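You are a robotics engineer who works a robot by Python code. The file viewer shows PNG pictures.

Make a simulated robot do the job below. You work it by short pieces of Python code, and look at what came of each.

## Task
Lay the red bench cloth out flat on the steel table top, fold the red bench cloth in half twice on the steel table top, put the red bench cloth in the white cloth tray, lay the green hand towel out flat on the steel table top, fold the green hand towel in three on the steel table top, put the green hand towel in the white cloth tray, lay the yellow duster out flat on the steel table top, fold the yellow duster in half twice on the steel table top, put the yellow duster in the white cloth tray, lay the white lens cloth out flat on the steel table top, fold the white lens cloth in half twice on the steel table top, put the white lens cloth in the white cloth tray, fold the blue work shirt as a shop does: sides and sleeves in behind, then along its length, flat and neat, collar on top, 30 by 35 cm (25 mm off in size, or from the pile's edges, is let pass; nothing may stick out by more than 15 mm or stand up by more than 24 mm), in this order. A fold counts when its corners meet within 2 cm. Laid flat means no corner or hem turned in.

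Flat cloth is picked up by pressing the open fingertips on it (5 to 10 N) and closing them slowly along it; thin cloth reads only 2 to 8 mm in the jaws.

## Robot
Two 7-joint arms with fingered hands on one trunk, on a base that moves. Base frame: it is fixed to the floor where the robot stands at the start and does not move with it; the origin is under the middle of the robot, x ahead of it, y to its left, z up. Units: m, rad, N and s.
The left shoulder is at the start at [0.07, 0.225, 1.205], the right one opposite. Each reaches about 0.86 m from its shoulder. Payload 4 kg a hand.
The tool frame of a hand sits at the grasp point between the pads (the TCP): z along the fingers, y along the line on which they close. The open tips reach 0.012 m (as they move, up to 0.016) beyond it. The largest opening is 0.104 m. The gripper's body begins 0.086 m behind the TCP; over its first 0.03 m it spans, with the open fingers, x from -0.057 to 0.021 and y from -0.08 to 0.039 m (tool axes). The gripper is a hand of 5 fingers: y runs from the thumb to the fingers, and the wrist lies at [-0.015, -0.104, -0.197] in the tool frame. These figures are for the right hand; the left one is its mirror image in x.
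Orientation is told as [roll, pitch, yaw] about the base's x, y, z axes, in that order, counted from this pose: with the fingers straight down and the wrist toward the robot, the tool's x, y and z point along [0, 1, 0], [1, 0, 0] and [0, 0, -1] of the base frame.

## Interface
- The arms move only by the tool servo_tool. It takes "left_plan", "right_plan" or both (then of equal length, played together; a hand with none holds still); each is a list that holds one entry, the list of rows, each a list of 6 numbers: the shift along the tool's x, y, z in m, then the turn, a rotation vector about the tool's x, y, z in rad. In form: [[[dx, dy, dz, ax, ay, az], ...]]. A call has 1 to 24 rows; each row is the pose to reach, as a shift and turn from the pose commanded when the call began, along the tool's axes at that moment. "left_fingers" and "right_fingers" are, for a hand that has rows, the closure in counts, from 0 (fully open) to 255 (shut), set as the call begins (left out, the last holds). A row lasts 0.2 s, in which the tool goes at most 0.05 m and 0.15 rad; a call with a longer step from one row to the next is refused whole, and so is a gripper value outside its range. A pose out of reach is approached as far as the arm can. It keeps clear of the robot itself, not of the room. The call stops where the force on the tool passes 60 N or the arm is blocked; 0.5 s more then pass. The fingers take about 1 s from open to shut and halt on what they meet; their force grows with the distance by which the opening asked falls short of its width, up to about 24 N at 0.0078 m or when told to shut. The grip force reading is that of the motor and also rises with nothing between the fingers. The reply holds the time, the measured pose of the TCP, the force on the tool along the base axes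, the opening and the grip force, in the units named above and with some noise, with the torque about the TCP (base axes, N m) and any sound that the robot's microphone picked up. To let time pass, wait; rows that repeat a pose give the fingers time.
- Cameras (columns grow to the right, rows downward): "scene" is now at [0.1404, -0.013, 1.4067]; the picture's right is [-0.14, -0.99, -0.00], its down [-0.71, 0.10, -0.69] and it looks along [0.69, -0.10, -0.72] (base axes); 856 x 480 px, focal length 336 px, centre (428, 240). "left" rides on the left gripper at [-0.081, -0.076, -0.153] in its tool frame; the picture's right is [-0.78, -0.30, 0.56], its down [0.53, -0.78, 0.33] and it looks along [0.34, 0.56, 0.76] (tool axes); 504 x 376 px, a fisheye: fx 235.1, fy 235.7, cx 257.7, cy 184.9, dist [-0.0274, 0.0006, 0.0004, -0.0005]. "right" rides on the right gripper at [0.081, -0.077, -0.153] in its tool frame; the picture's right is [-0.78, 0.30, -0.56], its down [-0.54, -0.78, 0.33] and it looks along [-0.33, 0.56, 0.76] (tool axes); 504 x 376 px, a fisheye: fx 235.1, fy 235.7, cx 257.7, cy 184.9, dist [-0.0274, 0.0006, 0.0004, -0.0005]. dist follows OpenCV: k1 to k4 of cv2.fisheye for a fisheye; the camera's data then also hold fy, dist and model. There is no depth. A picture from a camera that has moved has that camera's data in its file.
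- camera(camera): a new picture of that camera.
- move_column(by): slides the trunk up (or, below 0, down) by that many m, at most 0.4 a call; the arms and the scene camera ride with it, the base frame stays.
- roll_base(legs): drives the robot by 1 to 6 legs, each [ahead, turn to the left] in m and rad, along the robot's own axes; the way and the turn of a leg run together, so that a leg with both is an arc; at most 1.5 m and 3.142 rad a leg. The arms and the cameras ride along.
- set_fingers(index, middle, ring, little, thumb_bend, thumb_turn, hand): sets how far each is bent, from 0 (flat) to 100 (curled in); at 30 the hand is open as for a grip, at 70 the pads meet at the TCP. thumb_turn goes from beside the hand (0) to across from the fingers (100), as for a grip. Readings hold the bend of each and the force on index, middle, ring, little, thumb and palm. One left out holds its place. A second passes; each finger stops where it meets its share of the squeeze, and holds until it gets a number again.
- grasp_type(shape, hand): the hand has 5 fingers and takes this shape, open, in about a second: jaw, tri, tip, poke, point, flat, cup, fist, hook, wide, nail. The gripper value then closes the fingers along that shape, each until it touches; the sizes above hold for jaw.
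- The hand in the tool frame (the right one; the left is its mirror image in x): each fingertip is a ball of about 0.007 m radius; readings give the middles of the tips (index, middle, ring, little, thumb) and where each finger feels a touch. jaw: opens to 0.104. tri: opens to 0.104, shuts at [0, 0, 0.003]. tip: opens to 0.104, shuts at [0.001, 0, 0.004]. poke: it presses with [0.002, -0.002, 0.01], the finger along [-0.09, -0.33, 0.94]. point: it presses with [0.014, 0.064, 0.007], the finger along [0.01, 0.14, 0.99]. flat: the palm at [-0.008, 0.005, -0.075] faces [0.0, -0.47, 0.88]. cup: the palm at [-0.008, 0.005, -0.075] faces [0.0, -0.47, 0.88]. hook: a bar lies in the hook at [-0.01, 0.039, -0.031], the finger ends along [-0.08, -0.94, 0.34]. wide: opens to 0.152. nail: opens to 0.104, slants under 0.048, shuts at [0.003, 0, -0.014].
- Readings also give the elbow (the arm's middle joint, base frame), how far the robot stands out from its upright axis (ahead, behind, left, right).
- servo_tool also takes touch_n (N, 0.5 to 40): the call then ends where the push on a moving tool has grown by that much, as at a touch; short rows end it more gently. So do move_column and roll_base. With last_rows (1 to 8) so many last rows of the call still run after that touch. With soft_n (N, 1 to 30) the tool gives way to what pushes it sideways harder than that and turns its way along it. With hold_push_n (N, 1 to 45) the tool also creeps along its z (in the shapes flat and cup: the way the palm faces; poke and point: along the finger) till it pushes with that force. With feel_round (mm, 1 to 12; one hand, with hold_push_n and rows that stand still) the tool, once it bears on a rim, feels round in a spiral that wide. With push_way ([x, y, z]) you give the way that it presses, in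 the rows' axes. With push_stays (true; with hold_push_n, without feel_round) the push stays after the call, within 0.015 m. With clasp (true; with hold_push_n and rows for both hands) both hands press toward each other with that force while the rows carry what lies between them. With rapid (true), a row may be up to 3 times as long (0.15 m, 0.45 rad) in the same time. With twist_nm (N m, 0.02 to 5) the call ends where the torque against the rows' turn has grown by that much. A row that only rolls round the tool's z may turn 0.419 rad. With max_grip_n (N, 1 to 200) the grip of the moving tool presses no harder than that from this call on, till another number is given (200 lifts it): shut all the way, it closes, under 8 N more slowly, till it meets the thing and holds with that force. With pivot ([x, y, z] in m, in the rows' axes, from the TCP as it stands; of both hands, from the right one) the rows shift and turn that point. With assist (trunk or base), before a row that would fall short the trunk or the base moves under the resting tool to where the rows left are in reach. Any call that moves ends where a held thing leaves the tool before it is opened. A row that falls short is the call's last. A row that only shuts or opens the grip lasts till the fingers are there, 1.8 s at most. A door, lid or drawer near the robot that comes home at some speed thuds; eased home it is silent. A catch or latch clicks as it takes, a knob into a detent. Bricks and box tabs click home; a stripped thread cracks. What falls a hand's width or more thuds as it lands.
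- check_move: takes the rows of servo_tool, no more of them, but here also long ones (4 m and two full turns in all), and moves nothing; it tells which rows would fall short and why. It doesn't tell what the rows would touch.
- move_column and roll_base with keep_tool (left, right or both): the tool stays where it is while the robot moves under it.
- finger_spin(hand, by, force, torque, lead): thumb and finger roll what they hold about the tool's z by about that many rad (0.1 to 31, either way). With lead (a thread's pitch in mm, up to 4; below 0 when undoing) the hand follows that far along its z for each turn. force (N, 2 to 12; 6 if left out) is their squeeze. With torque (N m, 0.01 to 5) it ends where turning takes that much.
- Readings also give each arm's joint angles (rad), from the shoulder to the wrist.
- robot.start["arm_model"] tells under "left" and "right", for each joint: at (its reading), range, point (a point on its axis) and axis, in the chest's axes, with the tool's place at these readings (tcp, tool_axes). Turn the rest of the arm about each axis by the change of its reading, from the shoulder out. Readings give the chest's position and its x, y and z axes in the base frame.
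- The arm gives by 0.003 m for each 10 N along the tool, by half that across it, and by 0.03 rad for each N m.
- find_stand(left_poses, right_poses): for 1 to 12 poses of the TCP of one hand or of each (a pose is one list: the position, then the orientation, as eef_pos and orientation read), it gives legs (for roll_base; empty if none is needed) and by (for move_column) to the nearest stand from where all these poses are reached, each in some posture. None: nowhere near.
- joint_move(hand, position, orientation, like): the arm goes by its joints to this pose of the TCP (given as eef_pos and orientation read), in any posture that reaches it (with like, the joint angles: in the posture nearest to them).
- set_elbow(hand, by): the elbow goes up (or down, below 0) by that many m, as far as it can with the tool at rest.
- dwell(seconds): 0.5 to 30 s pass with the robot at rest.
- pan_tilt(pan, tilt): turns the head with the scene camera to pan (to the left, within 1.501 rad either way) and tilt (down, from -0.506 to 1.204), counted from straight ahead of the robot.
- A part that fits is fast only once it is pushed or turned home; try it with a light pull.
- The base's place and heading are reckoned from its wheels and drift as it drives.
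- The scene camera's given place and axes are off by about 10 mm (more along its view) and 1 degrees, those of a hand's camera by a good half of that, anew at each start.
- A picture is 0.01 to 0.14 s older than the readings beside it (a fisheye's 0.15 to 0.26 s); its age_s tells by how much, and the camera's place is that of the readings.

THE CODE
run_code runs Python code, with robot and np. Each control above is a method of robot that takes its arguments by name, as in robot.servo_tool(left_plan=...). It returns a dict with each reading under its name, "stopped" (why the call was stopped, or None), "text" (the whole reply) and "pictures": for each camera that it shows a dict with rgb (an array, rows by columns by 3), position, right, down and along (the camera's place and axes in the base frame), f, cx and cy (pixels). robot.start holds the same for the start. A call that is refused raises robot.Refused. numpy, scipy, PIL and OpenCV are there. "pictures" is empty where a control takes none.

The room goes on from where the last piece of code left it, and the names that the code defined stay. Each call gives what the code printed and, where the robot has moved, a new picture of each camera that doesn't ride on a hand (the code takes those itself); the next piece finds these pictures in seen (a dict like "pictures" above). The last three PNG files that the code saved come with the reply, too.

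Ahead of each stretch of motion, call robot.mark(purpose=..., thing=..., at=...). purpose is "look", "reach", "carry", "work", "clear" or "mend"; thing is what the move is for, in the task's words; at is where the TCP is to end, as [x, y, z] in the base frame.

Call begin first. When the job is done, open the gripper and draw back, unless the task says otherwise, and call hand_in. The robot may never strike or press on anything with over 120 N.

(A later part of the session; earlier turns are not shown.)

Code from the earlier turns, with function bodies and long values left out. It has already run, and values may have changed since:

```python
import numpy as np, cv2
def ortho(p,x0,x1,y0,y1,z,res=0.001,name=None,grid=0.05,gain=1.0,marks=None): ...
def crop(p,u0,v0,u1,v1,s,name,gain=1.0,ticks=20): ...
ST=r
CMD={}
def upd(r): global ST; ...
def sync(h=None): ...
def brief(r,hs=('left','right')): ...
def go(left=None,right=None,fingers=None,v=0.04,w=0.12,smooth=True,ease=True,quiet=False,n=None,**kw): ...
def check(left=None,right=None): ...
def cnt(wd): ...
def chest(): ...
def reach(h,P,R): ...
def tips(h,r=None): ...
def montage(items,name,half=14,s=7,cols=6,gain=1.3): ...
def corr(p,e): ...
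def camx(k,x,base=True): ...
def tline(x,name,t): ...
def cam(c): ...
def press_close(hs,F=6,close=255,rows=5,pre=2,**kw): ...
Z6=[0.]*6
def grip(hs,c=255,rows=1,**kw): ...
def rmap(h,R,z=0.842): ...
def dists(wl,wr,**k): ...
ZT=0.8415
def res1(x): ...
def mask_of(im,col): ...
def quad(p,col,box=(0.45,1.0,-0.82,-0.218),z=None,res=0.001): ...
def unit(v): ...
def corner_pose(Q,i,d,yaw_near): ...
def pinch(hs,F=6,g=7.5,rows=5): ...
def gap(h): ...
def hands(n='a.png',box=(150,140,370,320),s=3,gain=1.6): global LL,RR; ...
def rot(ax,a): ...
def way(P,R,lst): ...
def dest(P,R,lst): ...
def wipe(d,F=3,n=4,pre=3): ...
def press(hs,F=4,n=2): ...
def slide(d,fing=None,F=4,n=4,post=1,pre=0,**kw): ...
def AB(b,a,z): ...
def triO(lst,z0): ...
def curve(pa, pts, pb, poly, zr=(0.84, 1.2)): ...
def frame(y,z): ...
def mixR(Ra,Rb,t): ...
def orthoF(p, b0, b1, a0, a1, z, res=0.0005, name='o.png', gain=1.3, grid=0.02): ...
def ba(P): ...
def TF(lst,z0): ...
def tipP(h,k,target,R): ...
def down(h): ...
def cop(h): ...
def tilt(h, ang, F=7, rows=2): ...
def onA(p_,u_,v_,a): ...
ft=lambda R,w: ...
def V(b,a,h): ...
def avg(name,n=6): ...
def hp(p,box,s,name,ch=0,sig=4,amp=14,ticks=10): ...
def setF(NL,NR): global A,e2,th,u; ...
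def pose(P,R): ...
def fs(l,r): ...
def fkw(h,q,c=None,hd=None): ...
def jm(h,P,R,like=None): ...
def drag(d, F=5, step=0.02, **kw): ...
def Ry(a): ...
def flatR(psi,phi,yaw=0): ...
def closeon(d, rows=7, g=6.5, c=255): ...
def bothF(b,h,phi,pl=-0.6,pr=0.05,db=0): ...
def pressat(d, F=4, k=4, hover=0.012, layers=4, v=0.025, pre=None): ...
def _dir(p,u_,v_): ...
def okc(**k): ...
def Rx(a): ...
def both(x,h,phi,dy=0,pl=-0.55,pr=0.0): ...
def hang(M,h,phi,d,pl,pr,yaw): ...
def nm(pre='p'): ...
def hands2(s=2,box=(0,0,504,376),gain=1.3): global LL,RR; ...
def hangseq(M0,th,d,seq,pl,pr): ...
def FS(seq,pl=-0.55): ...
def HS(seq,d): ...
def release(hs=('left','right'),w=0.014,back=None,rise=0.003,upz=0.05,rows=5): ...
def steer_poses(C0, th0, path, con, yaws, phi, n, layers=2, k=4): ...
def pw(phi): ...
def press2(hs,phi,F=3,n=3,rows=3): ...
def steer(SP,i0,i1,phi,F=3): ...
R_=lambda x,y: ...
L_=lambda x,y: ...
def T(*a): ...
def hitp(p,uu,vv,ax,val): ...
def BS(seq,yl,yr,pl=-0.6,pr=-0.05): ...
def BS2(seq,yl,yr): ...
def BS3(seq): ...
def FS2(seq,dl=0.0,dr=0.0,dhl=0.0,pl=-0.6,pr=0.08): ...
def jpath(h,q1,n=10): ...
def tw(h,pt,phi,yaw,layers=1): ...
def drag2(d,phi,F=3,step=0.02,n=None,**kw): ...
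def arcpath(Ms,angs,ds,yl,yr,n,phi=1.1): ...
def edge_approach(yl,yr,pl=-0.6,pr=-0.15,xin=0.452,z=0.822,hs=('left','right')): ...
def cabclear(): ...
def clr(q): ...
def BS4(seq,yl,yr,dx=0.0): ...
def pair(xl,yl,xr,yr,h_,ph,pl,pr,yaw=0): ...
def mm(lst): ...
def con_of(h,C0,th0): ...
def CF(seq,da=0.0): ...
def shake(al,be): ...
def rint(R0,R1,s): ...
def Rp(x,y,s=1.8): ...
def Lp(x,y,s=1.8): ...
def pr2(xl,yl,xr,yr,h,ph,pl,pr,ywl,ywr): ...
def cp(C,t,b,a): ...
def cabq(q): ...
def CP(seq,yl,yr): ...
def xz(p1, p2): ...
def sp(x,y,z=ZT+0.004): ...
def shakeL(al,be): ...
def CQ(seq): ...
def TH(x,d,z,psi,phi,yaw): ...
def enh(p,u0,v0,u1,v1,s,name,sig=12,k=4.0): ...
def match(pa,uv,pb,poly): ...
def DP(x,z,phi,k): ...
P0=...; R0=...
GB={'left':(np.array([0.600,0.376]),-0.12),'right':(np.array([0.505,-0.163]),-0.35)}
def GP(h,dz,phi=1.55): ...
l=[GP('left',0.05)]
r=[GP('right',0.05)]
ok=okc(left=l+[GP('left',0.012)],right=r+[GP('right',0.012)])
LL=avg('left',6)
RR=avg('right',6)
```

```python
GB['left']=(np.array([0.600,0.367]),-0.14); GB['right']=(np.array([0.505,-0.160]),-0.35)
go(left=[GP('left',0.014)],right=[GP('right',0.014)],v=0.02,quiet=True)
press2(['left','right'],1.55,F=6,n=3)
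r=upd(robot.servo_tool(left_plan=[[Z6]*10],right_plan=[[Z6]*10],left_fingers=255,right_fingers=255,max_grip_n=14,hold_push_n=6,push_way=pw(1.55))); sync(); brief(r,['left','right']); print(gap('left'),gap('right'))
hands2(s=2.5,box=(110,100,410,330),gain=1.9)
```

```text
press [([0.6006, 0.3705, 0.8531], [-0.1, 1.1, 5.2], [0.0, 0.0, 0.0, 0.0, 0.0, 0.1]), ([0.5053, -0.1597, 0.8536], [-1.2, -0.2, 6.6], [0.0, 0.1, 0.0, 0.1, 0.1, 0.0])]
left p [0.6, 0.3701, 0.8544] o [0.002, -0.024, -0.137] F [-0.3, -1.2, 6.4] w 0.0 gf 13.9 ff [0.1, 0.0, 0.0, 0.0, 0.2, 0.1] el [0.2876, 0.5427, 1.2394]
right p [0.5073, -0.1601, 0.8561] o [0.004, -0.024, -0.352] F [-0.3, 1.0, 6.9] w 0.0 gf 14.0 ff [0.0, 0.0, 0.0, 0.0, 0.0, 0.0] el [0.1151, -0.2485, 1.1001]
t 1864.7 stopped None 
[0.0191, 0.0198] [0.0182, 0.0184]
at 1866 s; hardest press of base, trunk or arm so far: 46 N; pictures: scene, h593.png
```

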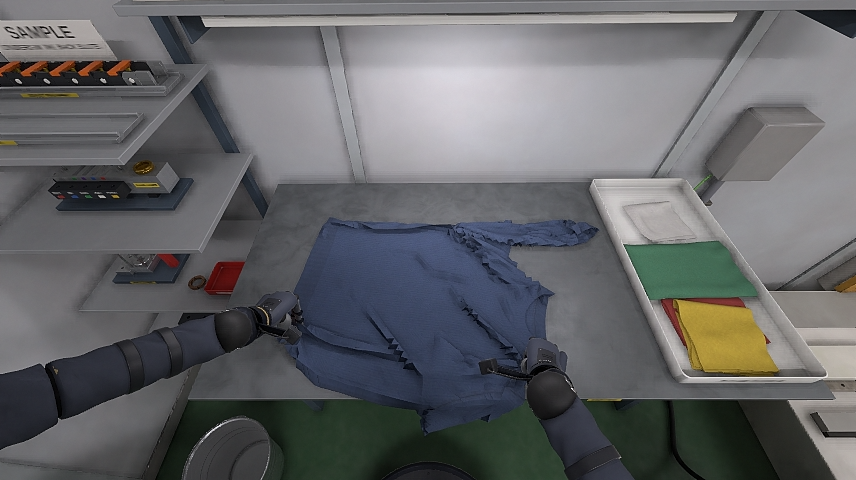

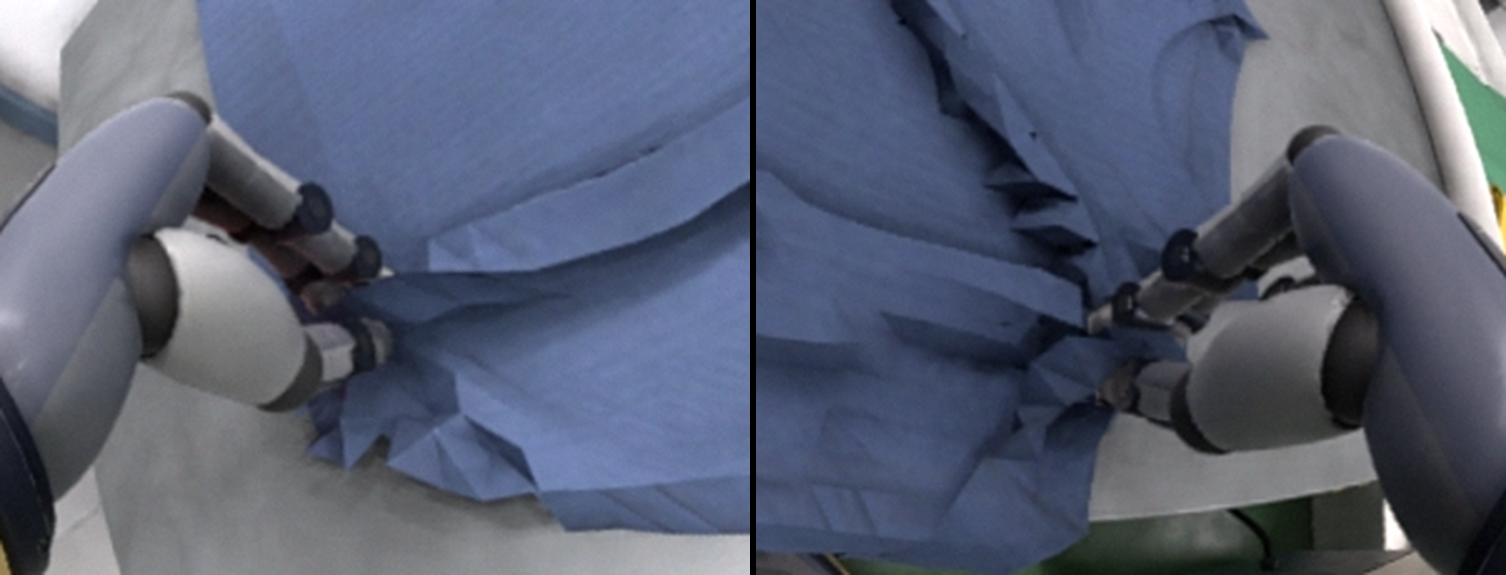

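```python
robot.mark(purpose='work',thing='blue work shirt',at=[0.58,0.36,1.72])
def HP(x,z,phi,yw,d=0.54,dx=0.0,yc=0.095,ps=0.2):
    return (np.array([x+dx/2,yc+d/2,z]),flatR(-ps,phi,-yw)),(np.array([x-dx/2,yc-d/2,z]),flatR(ps,phi,yw))
a=[((np.array([0.62,0.37,0.93]),flatR(0,1.45,-0.15)),(np.array([0.54,-0.162,0.93]),flatR(0,1.45,-0.25))),HP(0.66,1.12,1.15,0.1,dx=0.04,yc=0.10,ps=0.1),HP(0.68,1.38,0.9,0.2)]
l=[x[0] for x in a]; r=[x[1] for x in a]
ok=okc(left=l,right=r); print(ok)
if ok:
    go(left=l,right=r,v=0.035)
    print(gap('left'),gap('right'))
    upd(robot.pan_tilt(pan=0.0,tilt=0.8))
    S=avg('scene',4); crop(S,0,0,856,480,2,nm('c'),gain=2.2,ticks=40)
    hands2(s=1.8,gain=1.9)
```

```text
True
left p [0.6819, 0.3637, 1.3787] o [-0.194, -0.671, -0.203] F [0.4, -0.7, -1.6] w 0.0 gf 14.0 ff [0.0, 0.0, 0.0, 0.0, 0.1, 0.1] el [0.2287, 0.6041, 1.4023]
right p [0.6822, -0.1698, 1.3744] o [0.195, -0.664, 0.204] F [-0.7, 0.4, -0.4] w 0.0 gf 14.0 ff [0.0, 0.0, 0.0, 0.0, 0.0, 0.0] el [0.3421, -0.4196, 1.2381]
t 1869.9 stopped None 
[0.0184, 0.0193] [0.0181, 0.0173]
at 1872 s; hardest press of base, trunk or arm so far: 46 N; pictures: scene, c594.png, h595.png
```

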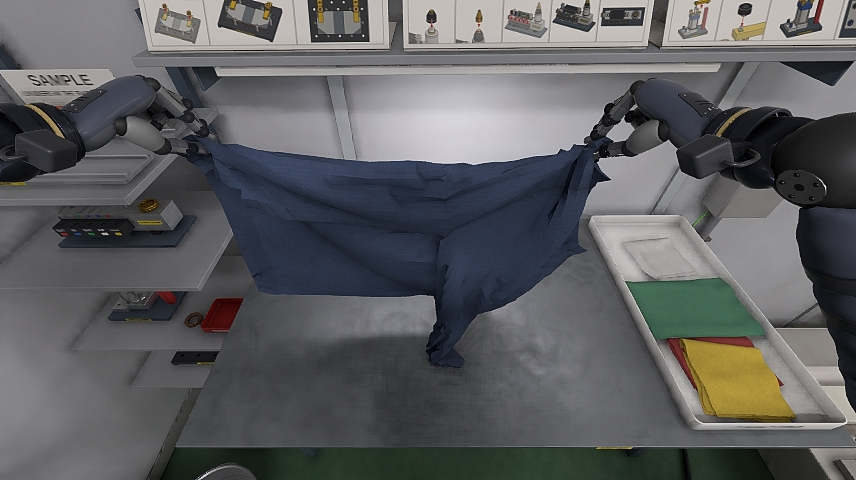

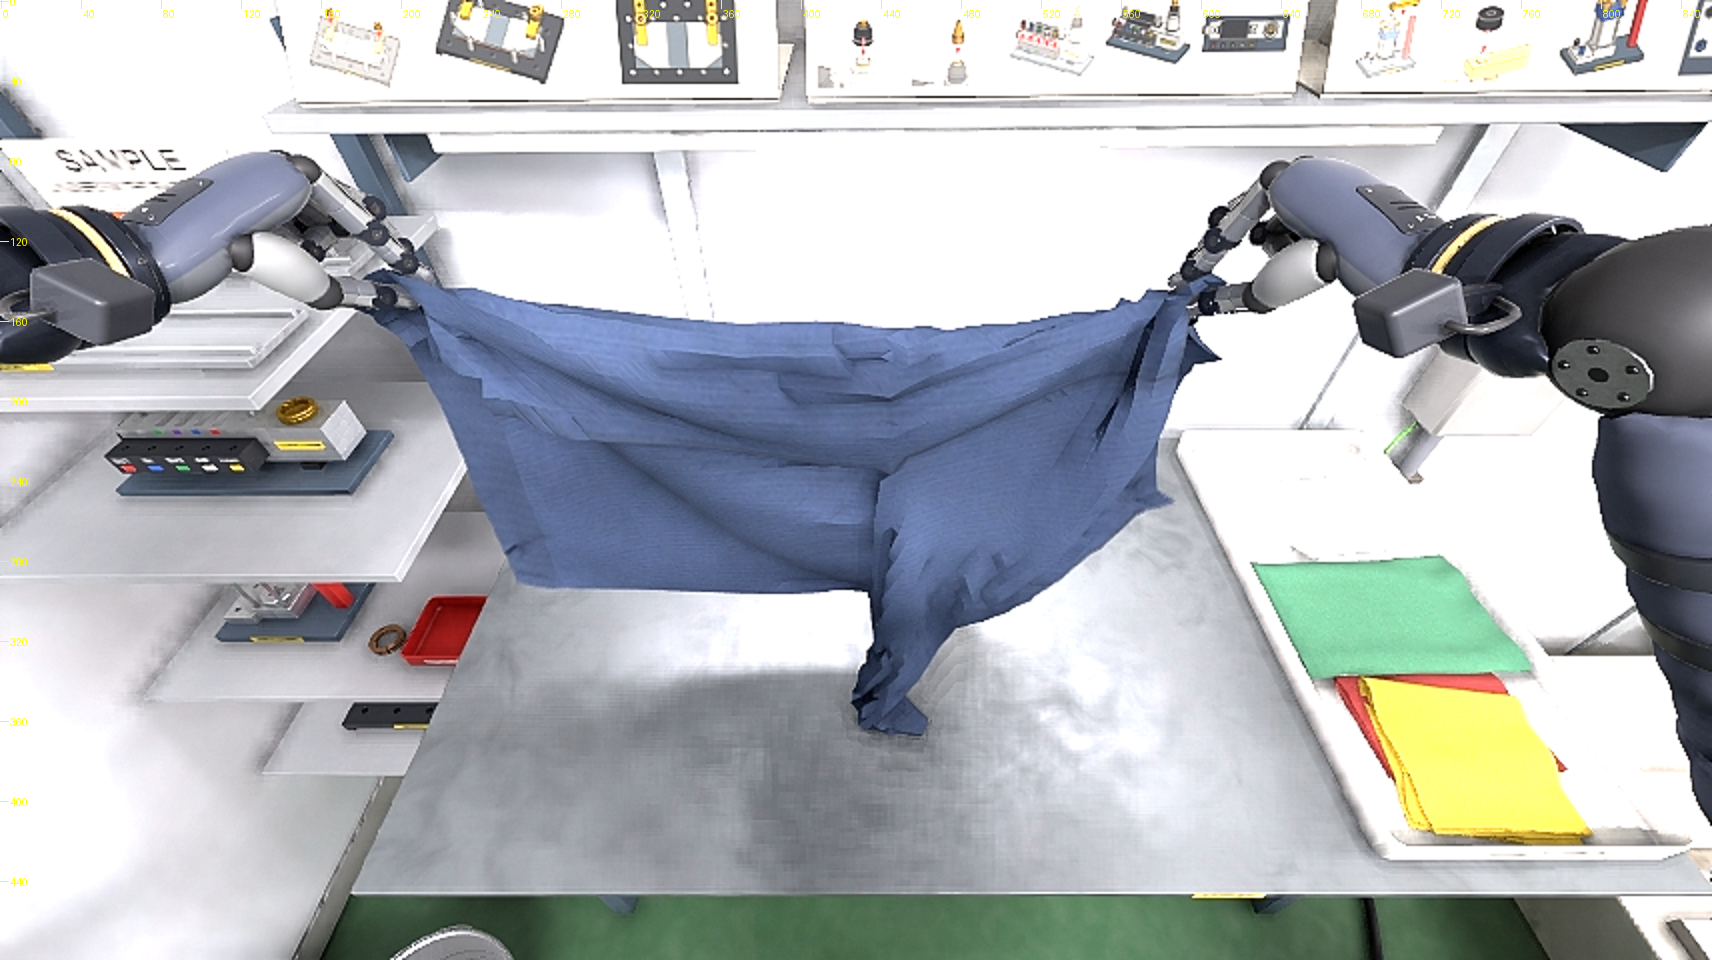

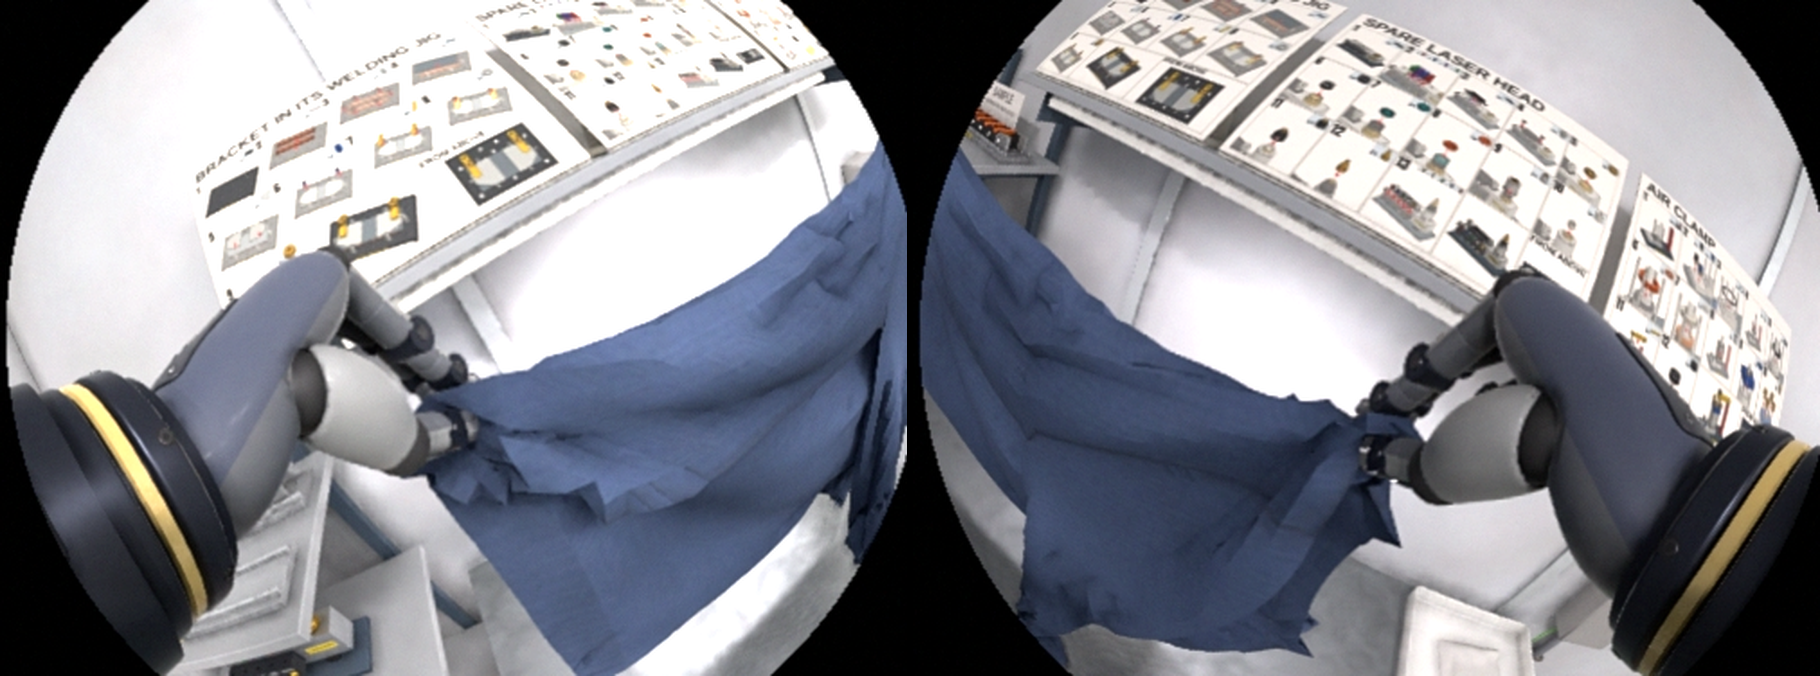

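```python
a=[HP(0.66,1.55,0.75,0.25,d=0.55),HP(0.62,1.73,0.6,0.3,d=0.555)]
l=[x[0] for x in a]; r=[x[1] for x in a]
ok=okc(left=l,right=r); print(ok)
if ok:
    go(left=l,right=r,v=0.035)
    print(gap('left'),gap('right'),(ST['right_force'][1]-ST['left_force'][1])/2)
    S=avg('scene',3); crop(S,0,0,856,480,2,nm('c'),gain=2.4,ticks=40)
```

```text
True
left p [0.6217, 0.3694, 1.7269] o [-0.194, -0.969, -0.306] F [-0.5, -1.7, -1.3] w 0.0 gf 13.7 ff [0.0, 0.0, 0.1, 0.0, 0.0, 0.0] el [0.3315, 0.5693, 1.4676]
right p [0.6226, -0.1827, 1.7241] o [0.203, -0.969, 0.297] F [0.4, 1.4, -1.2] w 0.0 gf 14.3 ff [0.0, 0.0, 0.0, 0.0, 0.1, 0.0] el [0.4517, -0.3919, 1.4499]
t 1875.4 stopped None 
[0.0166, 0.019] [0.0181, 0.0173] 1.5499999999999998
at 1877 s; hardest press of base, trunk or arm so far: 46 N; pictures: scene, c596.png
```

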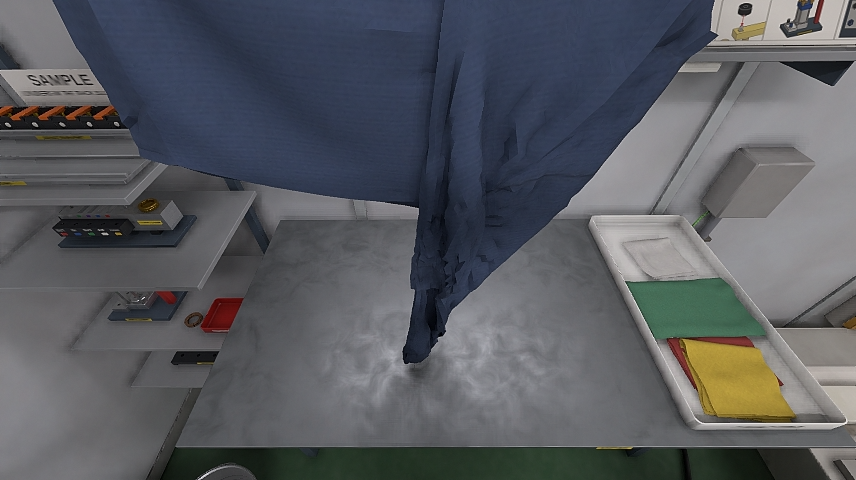

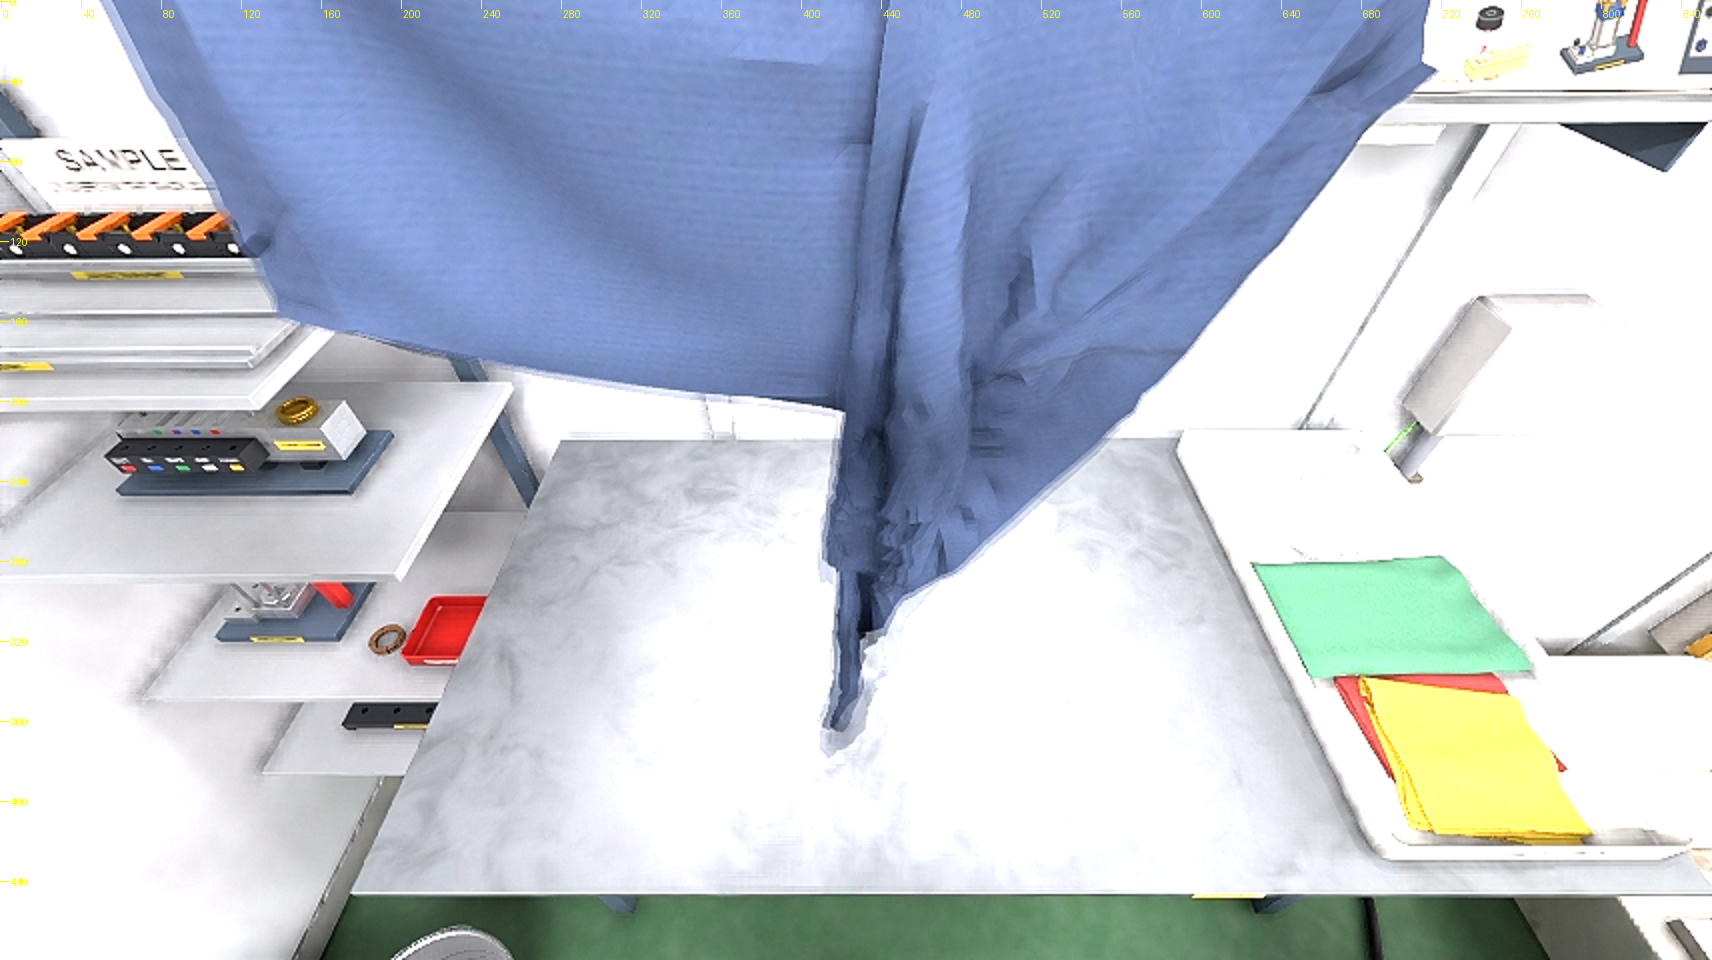

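```python
robot.mark(purpose='carry',thing='blue work shirt',at=[0.39,0.37,1.21])
upd(robot.roll_base(legs=[[-0.215,0.0]])); sync(); print(ST['robot x, y, heading'],ST['left_eef_pos'],ST['right_eef_pos'],ST['stopped'])
S=avg('scene',1); crop(S,0,0,856,480,1,nm('c'),gain=2.0,ticks=40)
upd(robot.move_column(by=-0.18)); sync(); print(ST['chest position'],ST['left_eef_pos'],ST['right_eef_pos'],ST['stopped'])
a=[HP(0.395,1.38,1.0,0.3,d=0.56,yc=0.09),HP(0.395,1.21,1.25,0.3,d=0.562,yc=0.09)]
l=[x[0] for x in a]; r=[x[1] for x in a]
ok=okc(left=l,right=r); print(ok)
if ok:
    go(left=l,right=r,v=0.03)
    print(gap('left'),gap('right'),(ST['right_force'][1]-ST['left_force'][1])/2)
    S=avg('scene',2); crop(S,0,0,856,480,2,nm('c'),gain=2.2,ticks=40)
```

```text
[-0.0852, 0.042, 0.041] [0.4084, 0.3674, 1.7261] [0.4166, -0.1857, 1.7211] None
[-0.0877, 0.0401, 1.2326] [0.402, 0.3663, 1.549] [0.4092, -0.1842, 1.5424] None
True
left p [0.396, 0.3732, 1.2089] o [-0.2, -0.32, -0.297] F [-1.0, -1.2, -1.3] w 0.0 gf 14.0 ff [0.1, 0.0, 0.0, 0.0, 0.1, 0.0] el [0.0019, 0.597, 1.2325]
right p [0.3975, -0.1895, 1.2107] o [0.205, -0.324, 0.296] F [-0.1, 2.3, -2.1] w 0.0 gf 14.1 ff [0.0, 0.0, 0.1, 0.0, 0.0, 0.0] el [0.1387, -0.4593, 1.1255]
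t 1887.1 stopped None 
[0.0171, 0.0202] [0.0181, 0.017] 1.75
at 1888 s; hardest press of base, trunk or arm so far: 46 N; pictures: scene, c597.png, c598.png
```

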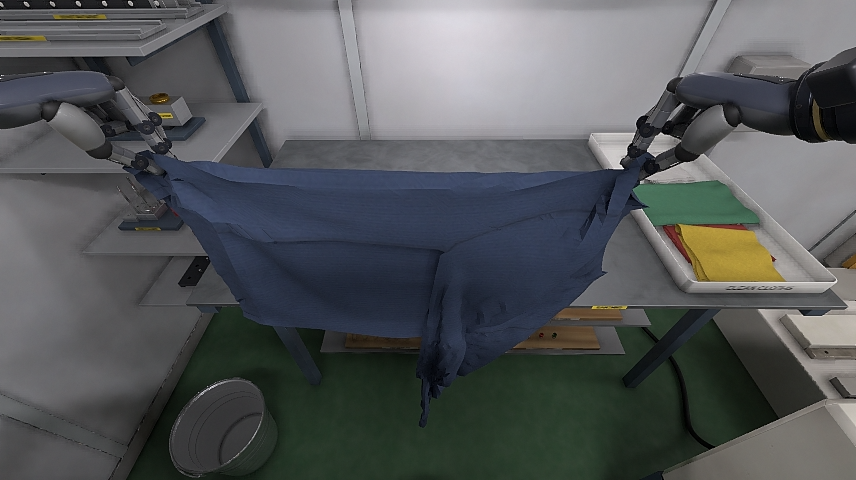

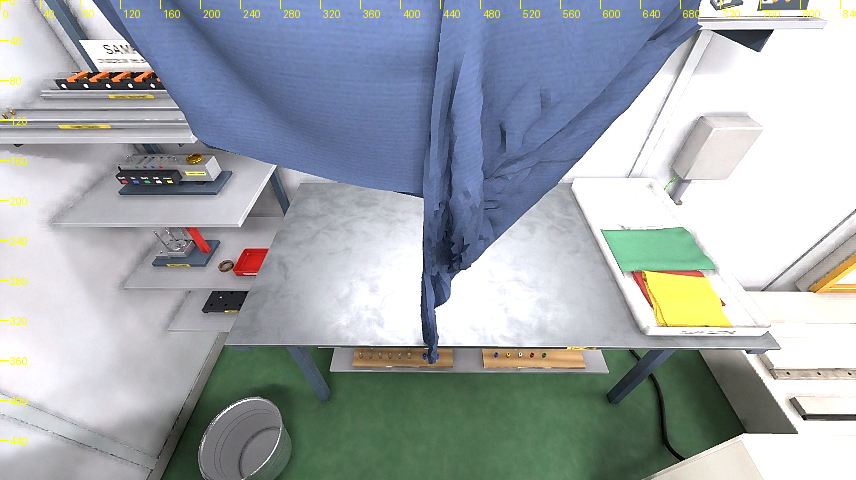

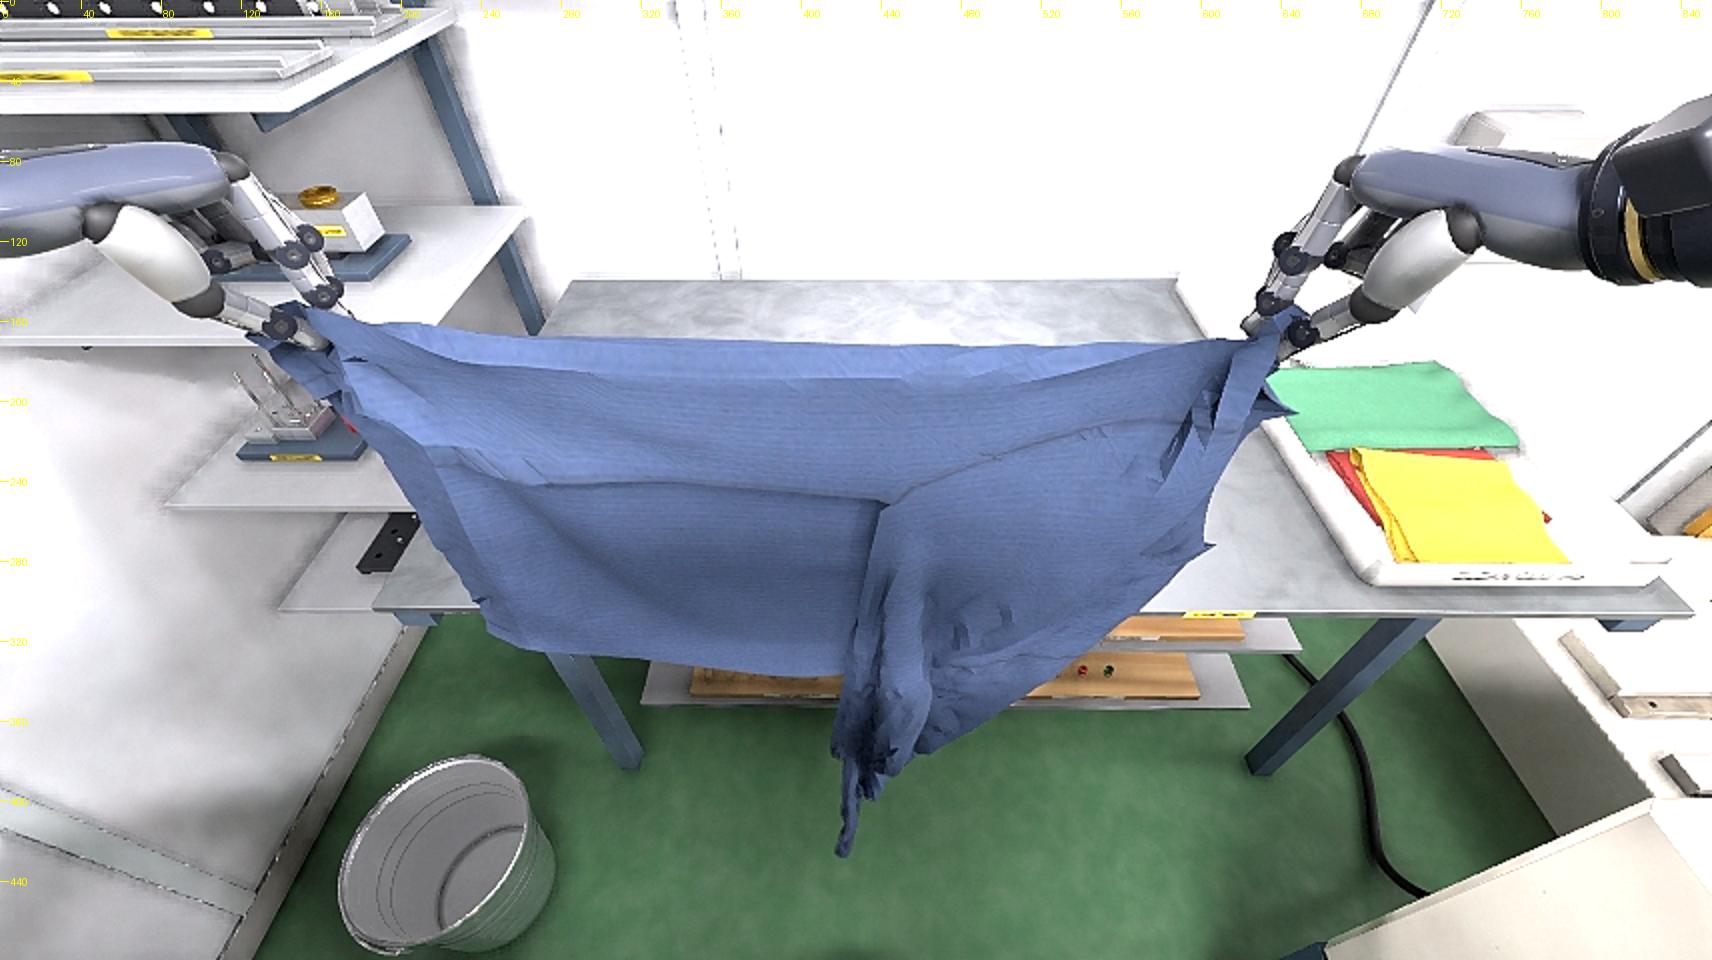

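```python
robot.mark(purpose='work',thing='blue work shirt',at=[0.82,0.37,0.865])
a=[HP(0.47,1.175,1.25,0.27,d=0.563,yc=0.09),HP(0.58,1.14,1.25,0.22,d=0.564,yc=0.09),HP(0.66,1.085,1.25,0.2,d=0.565,yc=0.09)]
l=[x[0] for x in a]; r=[x[1] for x in a]
ok=okc(left=l,right=r); print(ok)
if ok:
    go(left=l,right=r,v=0.025)
    upd(robot.roll_base(legs=[[0.19,-0.03]],keep_tool='both')); sync(); print(ST['robot x, y, heading'],ST['left_eef_pos'],ST['right_eef_pos'],ST['stopped'])
    upd(robot.pan_tilt(pan=0.0,tilt=0.92))
    a=[HP(0.745,0.985,1.35,0.15,d=0.565,yc=0.09,ps=0.15),HP(0.79,0.885,1.45,0.1,d=0.565,yc=0.09,ps=0.1)]
    l=[x[0] for x in a]; r=[x[1] for x in a]
    ok=okc(left=l,right=r); print(ok)
    if ok: go(left=l,right=r,v=0.022)
    print(gap('left'),gap('right'),(ST['right_force'][1]-ST['left_force'][1])/2)
    S=avg('scene',4); crop(S,168,120,688,460,3,nm('c'),gain=2.2,ticks=20)
    ortho(S,0.33,0.93,-0.35,0.48,ZT+0.004,res=0.00055,name=nm('o'),grid=0.05,gain=2.3)
```

```text
True
left p [0.66, 0.3726, 1.0827] o [-0.205, -0.318, -0.196] F [0.1, -1.2, -0.8] w 0.0 gf 14.1 ff [0.1, 0.0, 0.1, 0.0, 0.0, 0.1] el [0.2124, 0.489, 1.173]
right p [0.6608, -0.1912, 1.0849] o [0.202, -0.324, 0.199] F [-1.4, 2.1, -0.6] w 0.0 gf 14.0 ff [0.1, 0.0, 0.0, 0.0, 0.1, 0.0] el [0.2451, -0.343, 1.0936]
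t 1891.5 stopped None 
[0.1088, 0.0471, 0.017] [0.6639, 0.376, 1.0819] [0.6679, -0.1877, 1.0854] None
True
left p [0.7868, 0.3694, 0.8871] o [-0.101, -0.124, -0.098] F [0.0, -0.6, 0.0] w 0.0 gf 14.4 ff [0.0, 0.0, 0.1, 0.0, 0.0, 0.0] el [0.3698, 0.5103, 1.1118]
right p [0.7893, -0.1909, 0.8837] o [0.102, -0.119, 0.094] F [-0.8, 1.6, -0.5] w 0.0 gf 13.7 ff [0.0, 0.0, 0.0, 0.1, 0.1, 0.0] el [0.3758, -0.3381, 1.0195]
t 1900.4 stopped None 
[0.0179, 0.0202] [0.0176, 0.017] 1.1
at 1901 s; hardest press of base, trunk or arm so far: 46 N; pictures: scene, c599.png, o600.png
```

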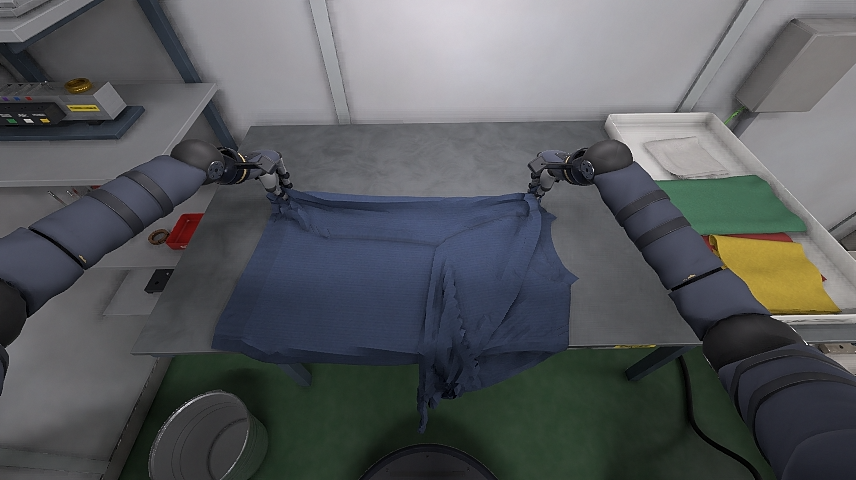

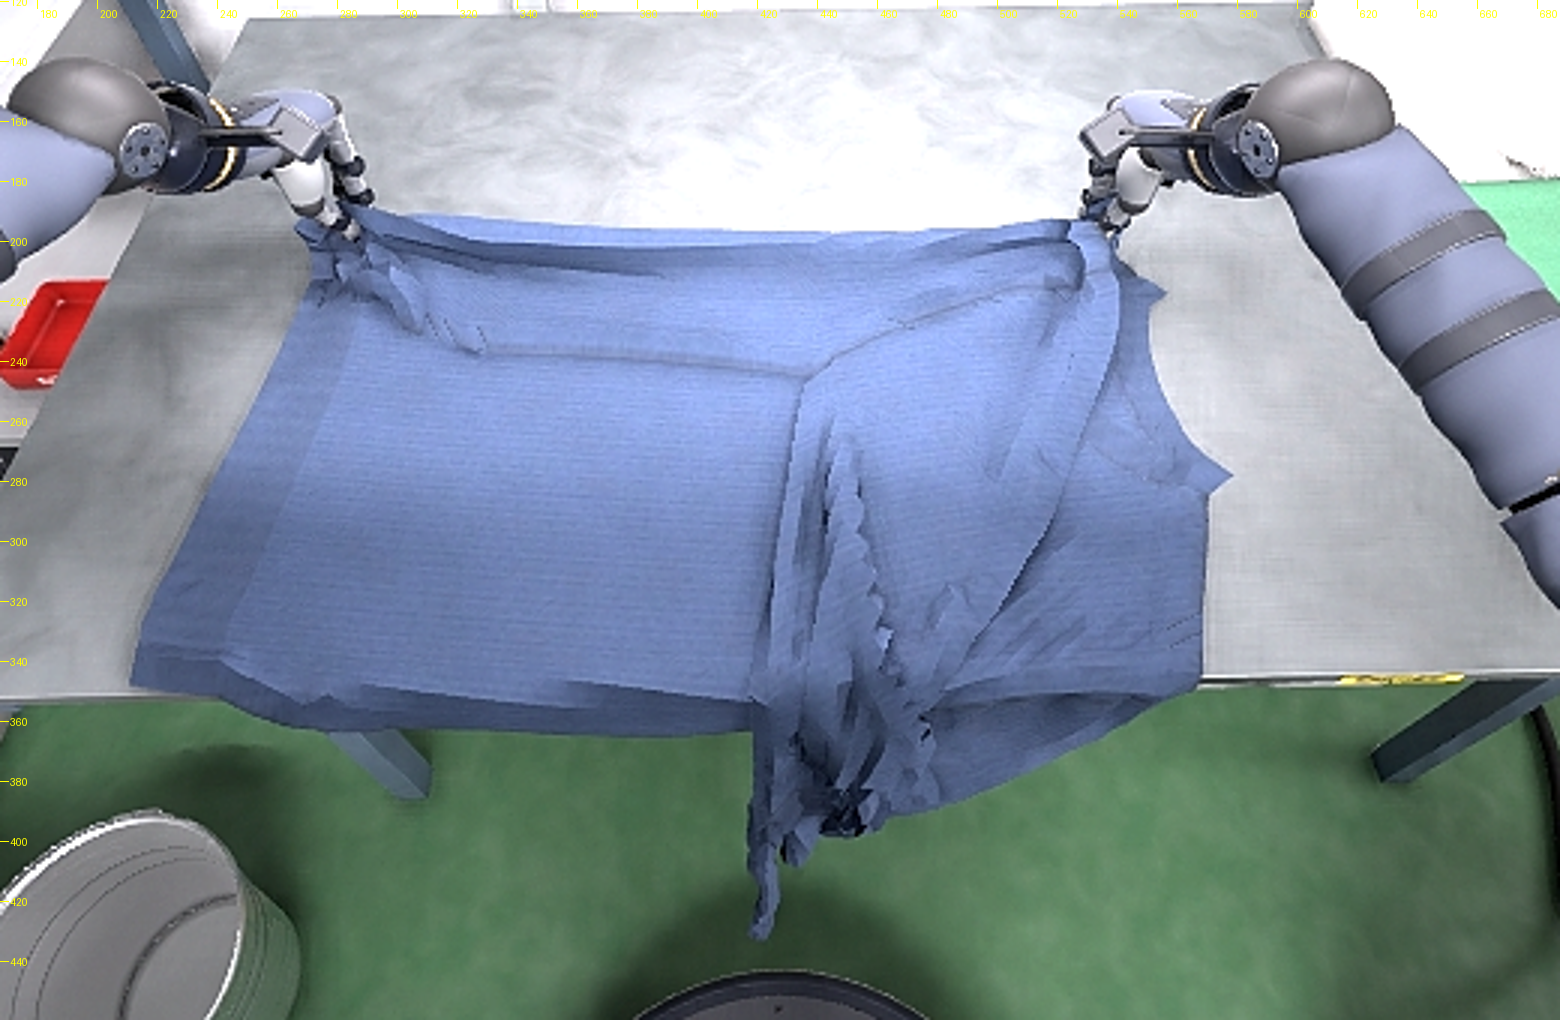

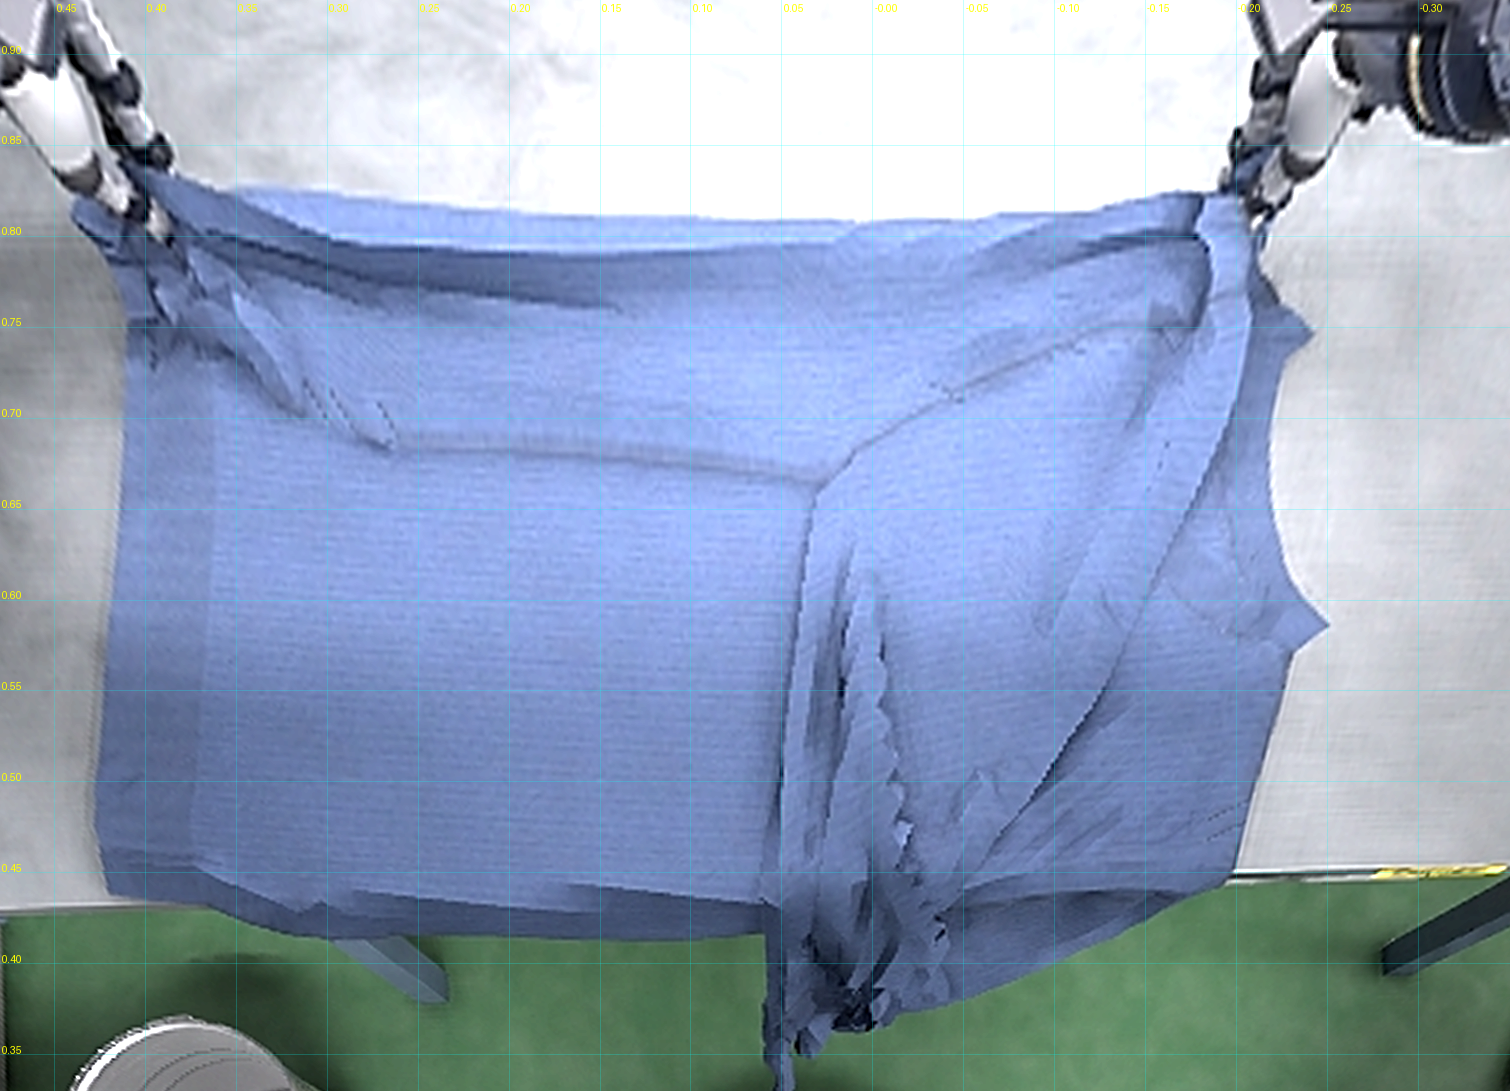

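```python
robot.mark(purpose='carry',thing='blue work shirt',at=[0.94,0.37,0.86])
a=[HP(0.84,0.868,1.48,0.08,d=0.57,yc=0.09,ps=0.1,dx=-0.01)]
l=[x[0] for x in a]; r=[x[1] for x in a]
ok=okc(left=l,right=r); print(ok)
if ok:
    go(left=l,right=r,v=0.018)
    upd(robot.roll_base(legs=[[0.10,0.0]])); sync(); print(ST['robot x, y, heading'],ST['left_eef_pos'],ST['right_eef_pos'],ST['stopped'])
    print(gap('left'),gap('right'),(ST['right_force'][1]-ST['left_force'][1])/2)
    S=avg('scene',4); crop(S,168,120,688,480,3,nm('c'),gain=2.2,ticks=20)
    ortho(S,0.38,1.05,-0.35,0.48,ZT+0.004,res=0.00055,name=nm('o'),grid=0.05,gain=2.3)
    hands2(s=1.8,gain=1.9)
```

```text
True
left p [0.8322, 0.3754, 0.8681] o [-0.101, -0.09, -0.076] F [-0.1, -1.2, -0.4] w 0.0 gf 14.2 ff [0.0, 0.0, 0.0, 0.0, 0.1, 0.1] el [0.4116, 0.4581, 1.1068]
right p [0.8448, -0.1946, 0.8672] o [0.102, -0.096, 0.084] F [-1.1, 2.1, -0.2] w 0.0 gf 14.2 ff [0.1, 0.1, 0.1, 0.1, 0.1, 0.0] el [0.4229, -0.2991, 1.0412]
t 1902.7 stopped None 
[0.2063, 0.0533, 0.016] [0.9327, 0.3777, 0.8661] [0.9453, -0.1926, 0.8655] None
[0.0179, 0.0202] [0.0176, 0.017] 1.4500000000000002
at 1906 s; hardest press of base, trunk or arm so far: 46 N; pictures: scene, c601.png, o602.png, h603.png
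```

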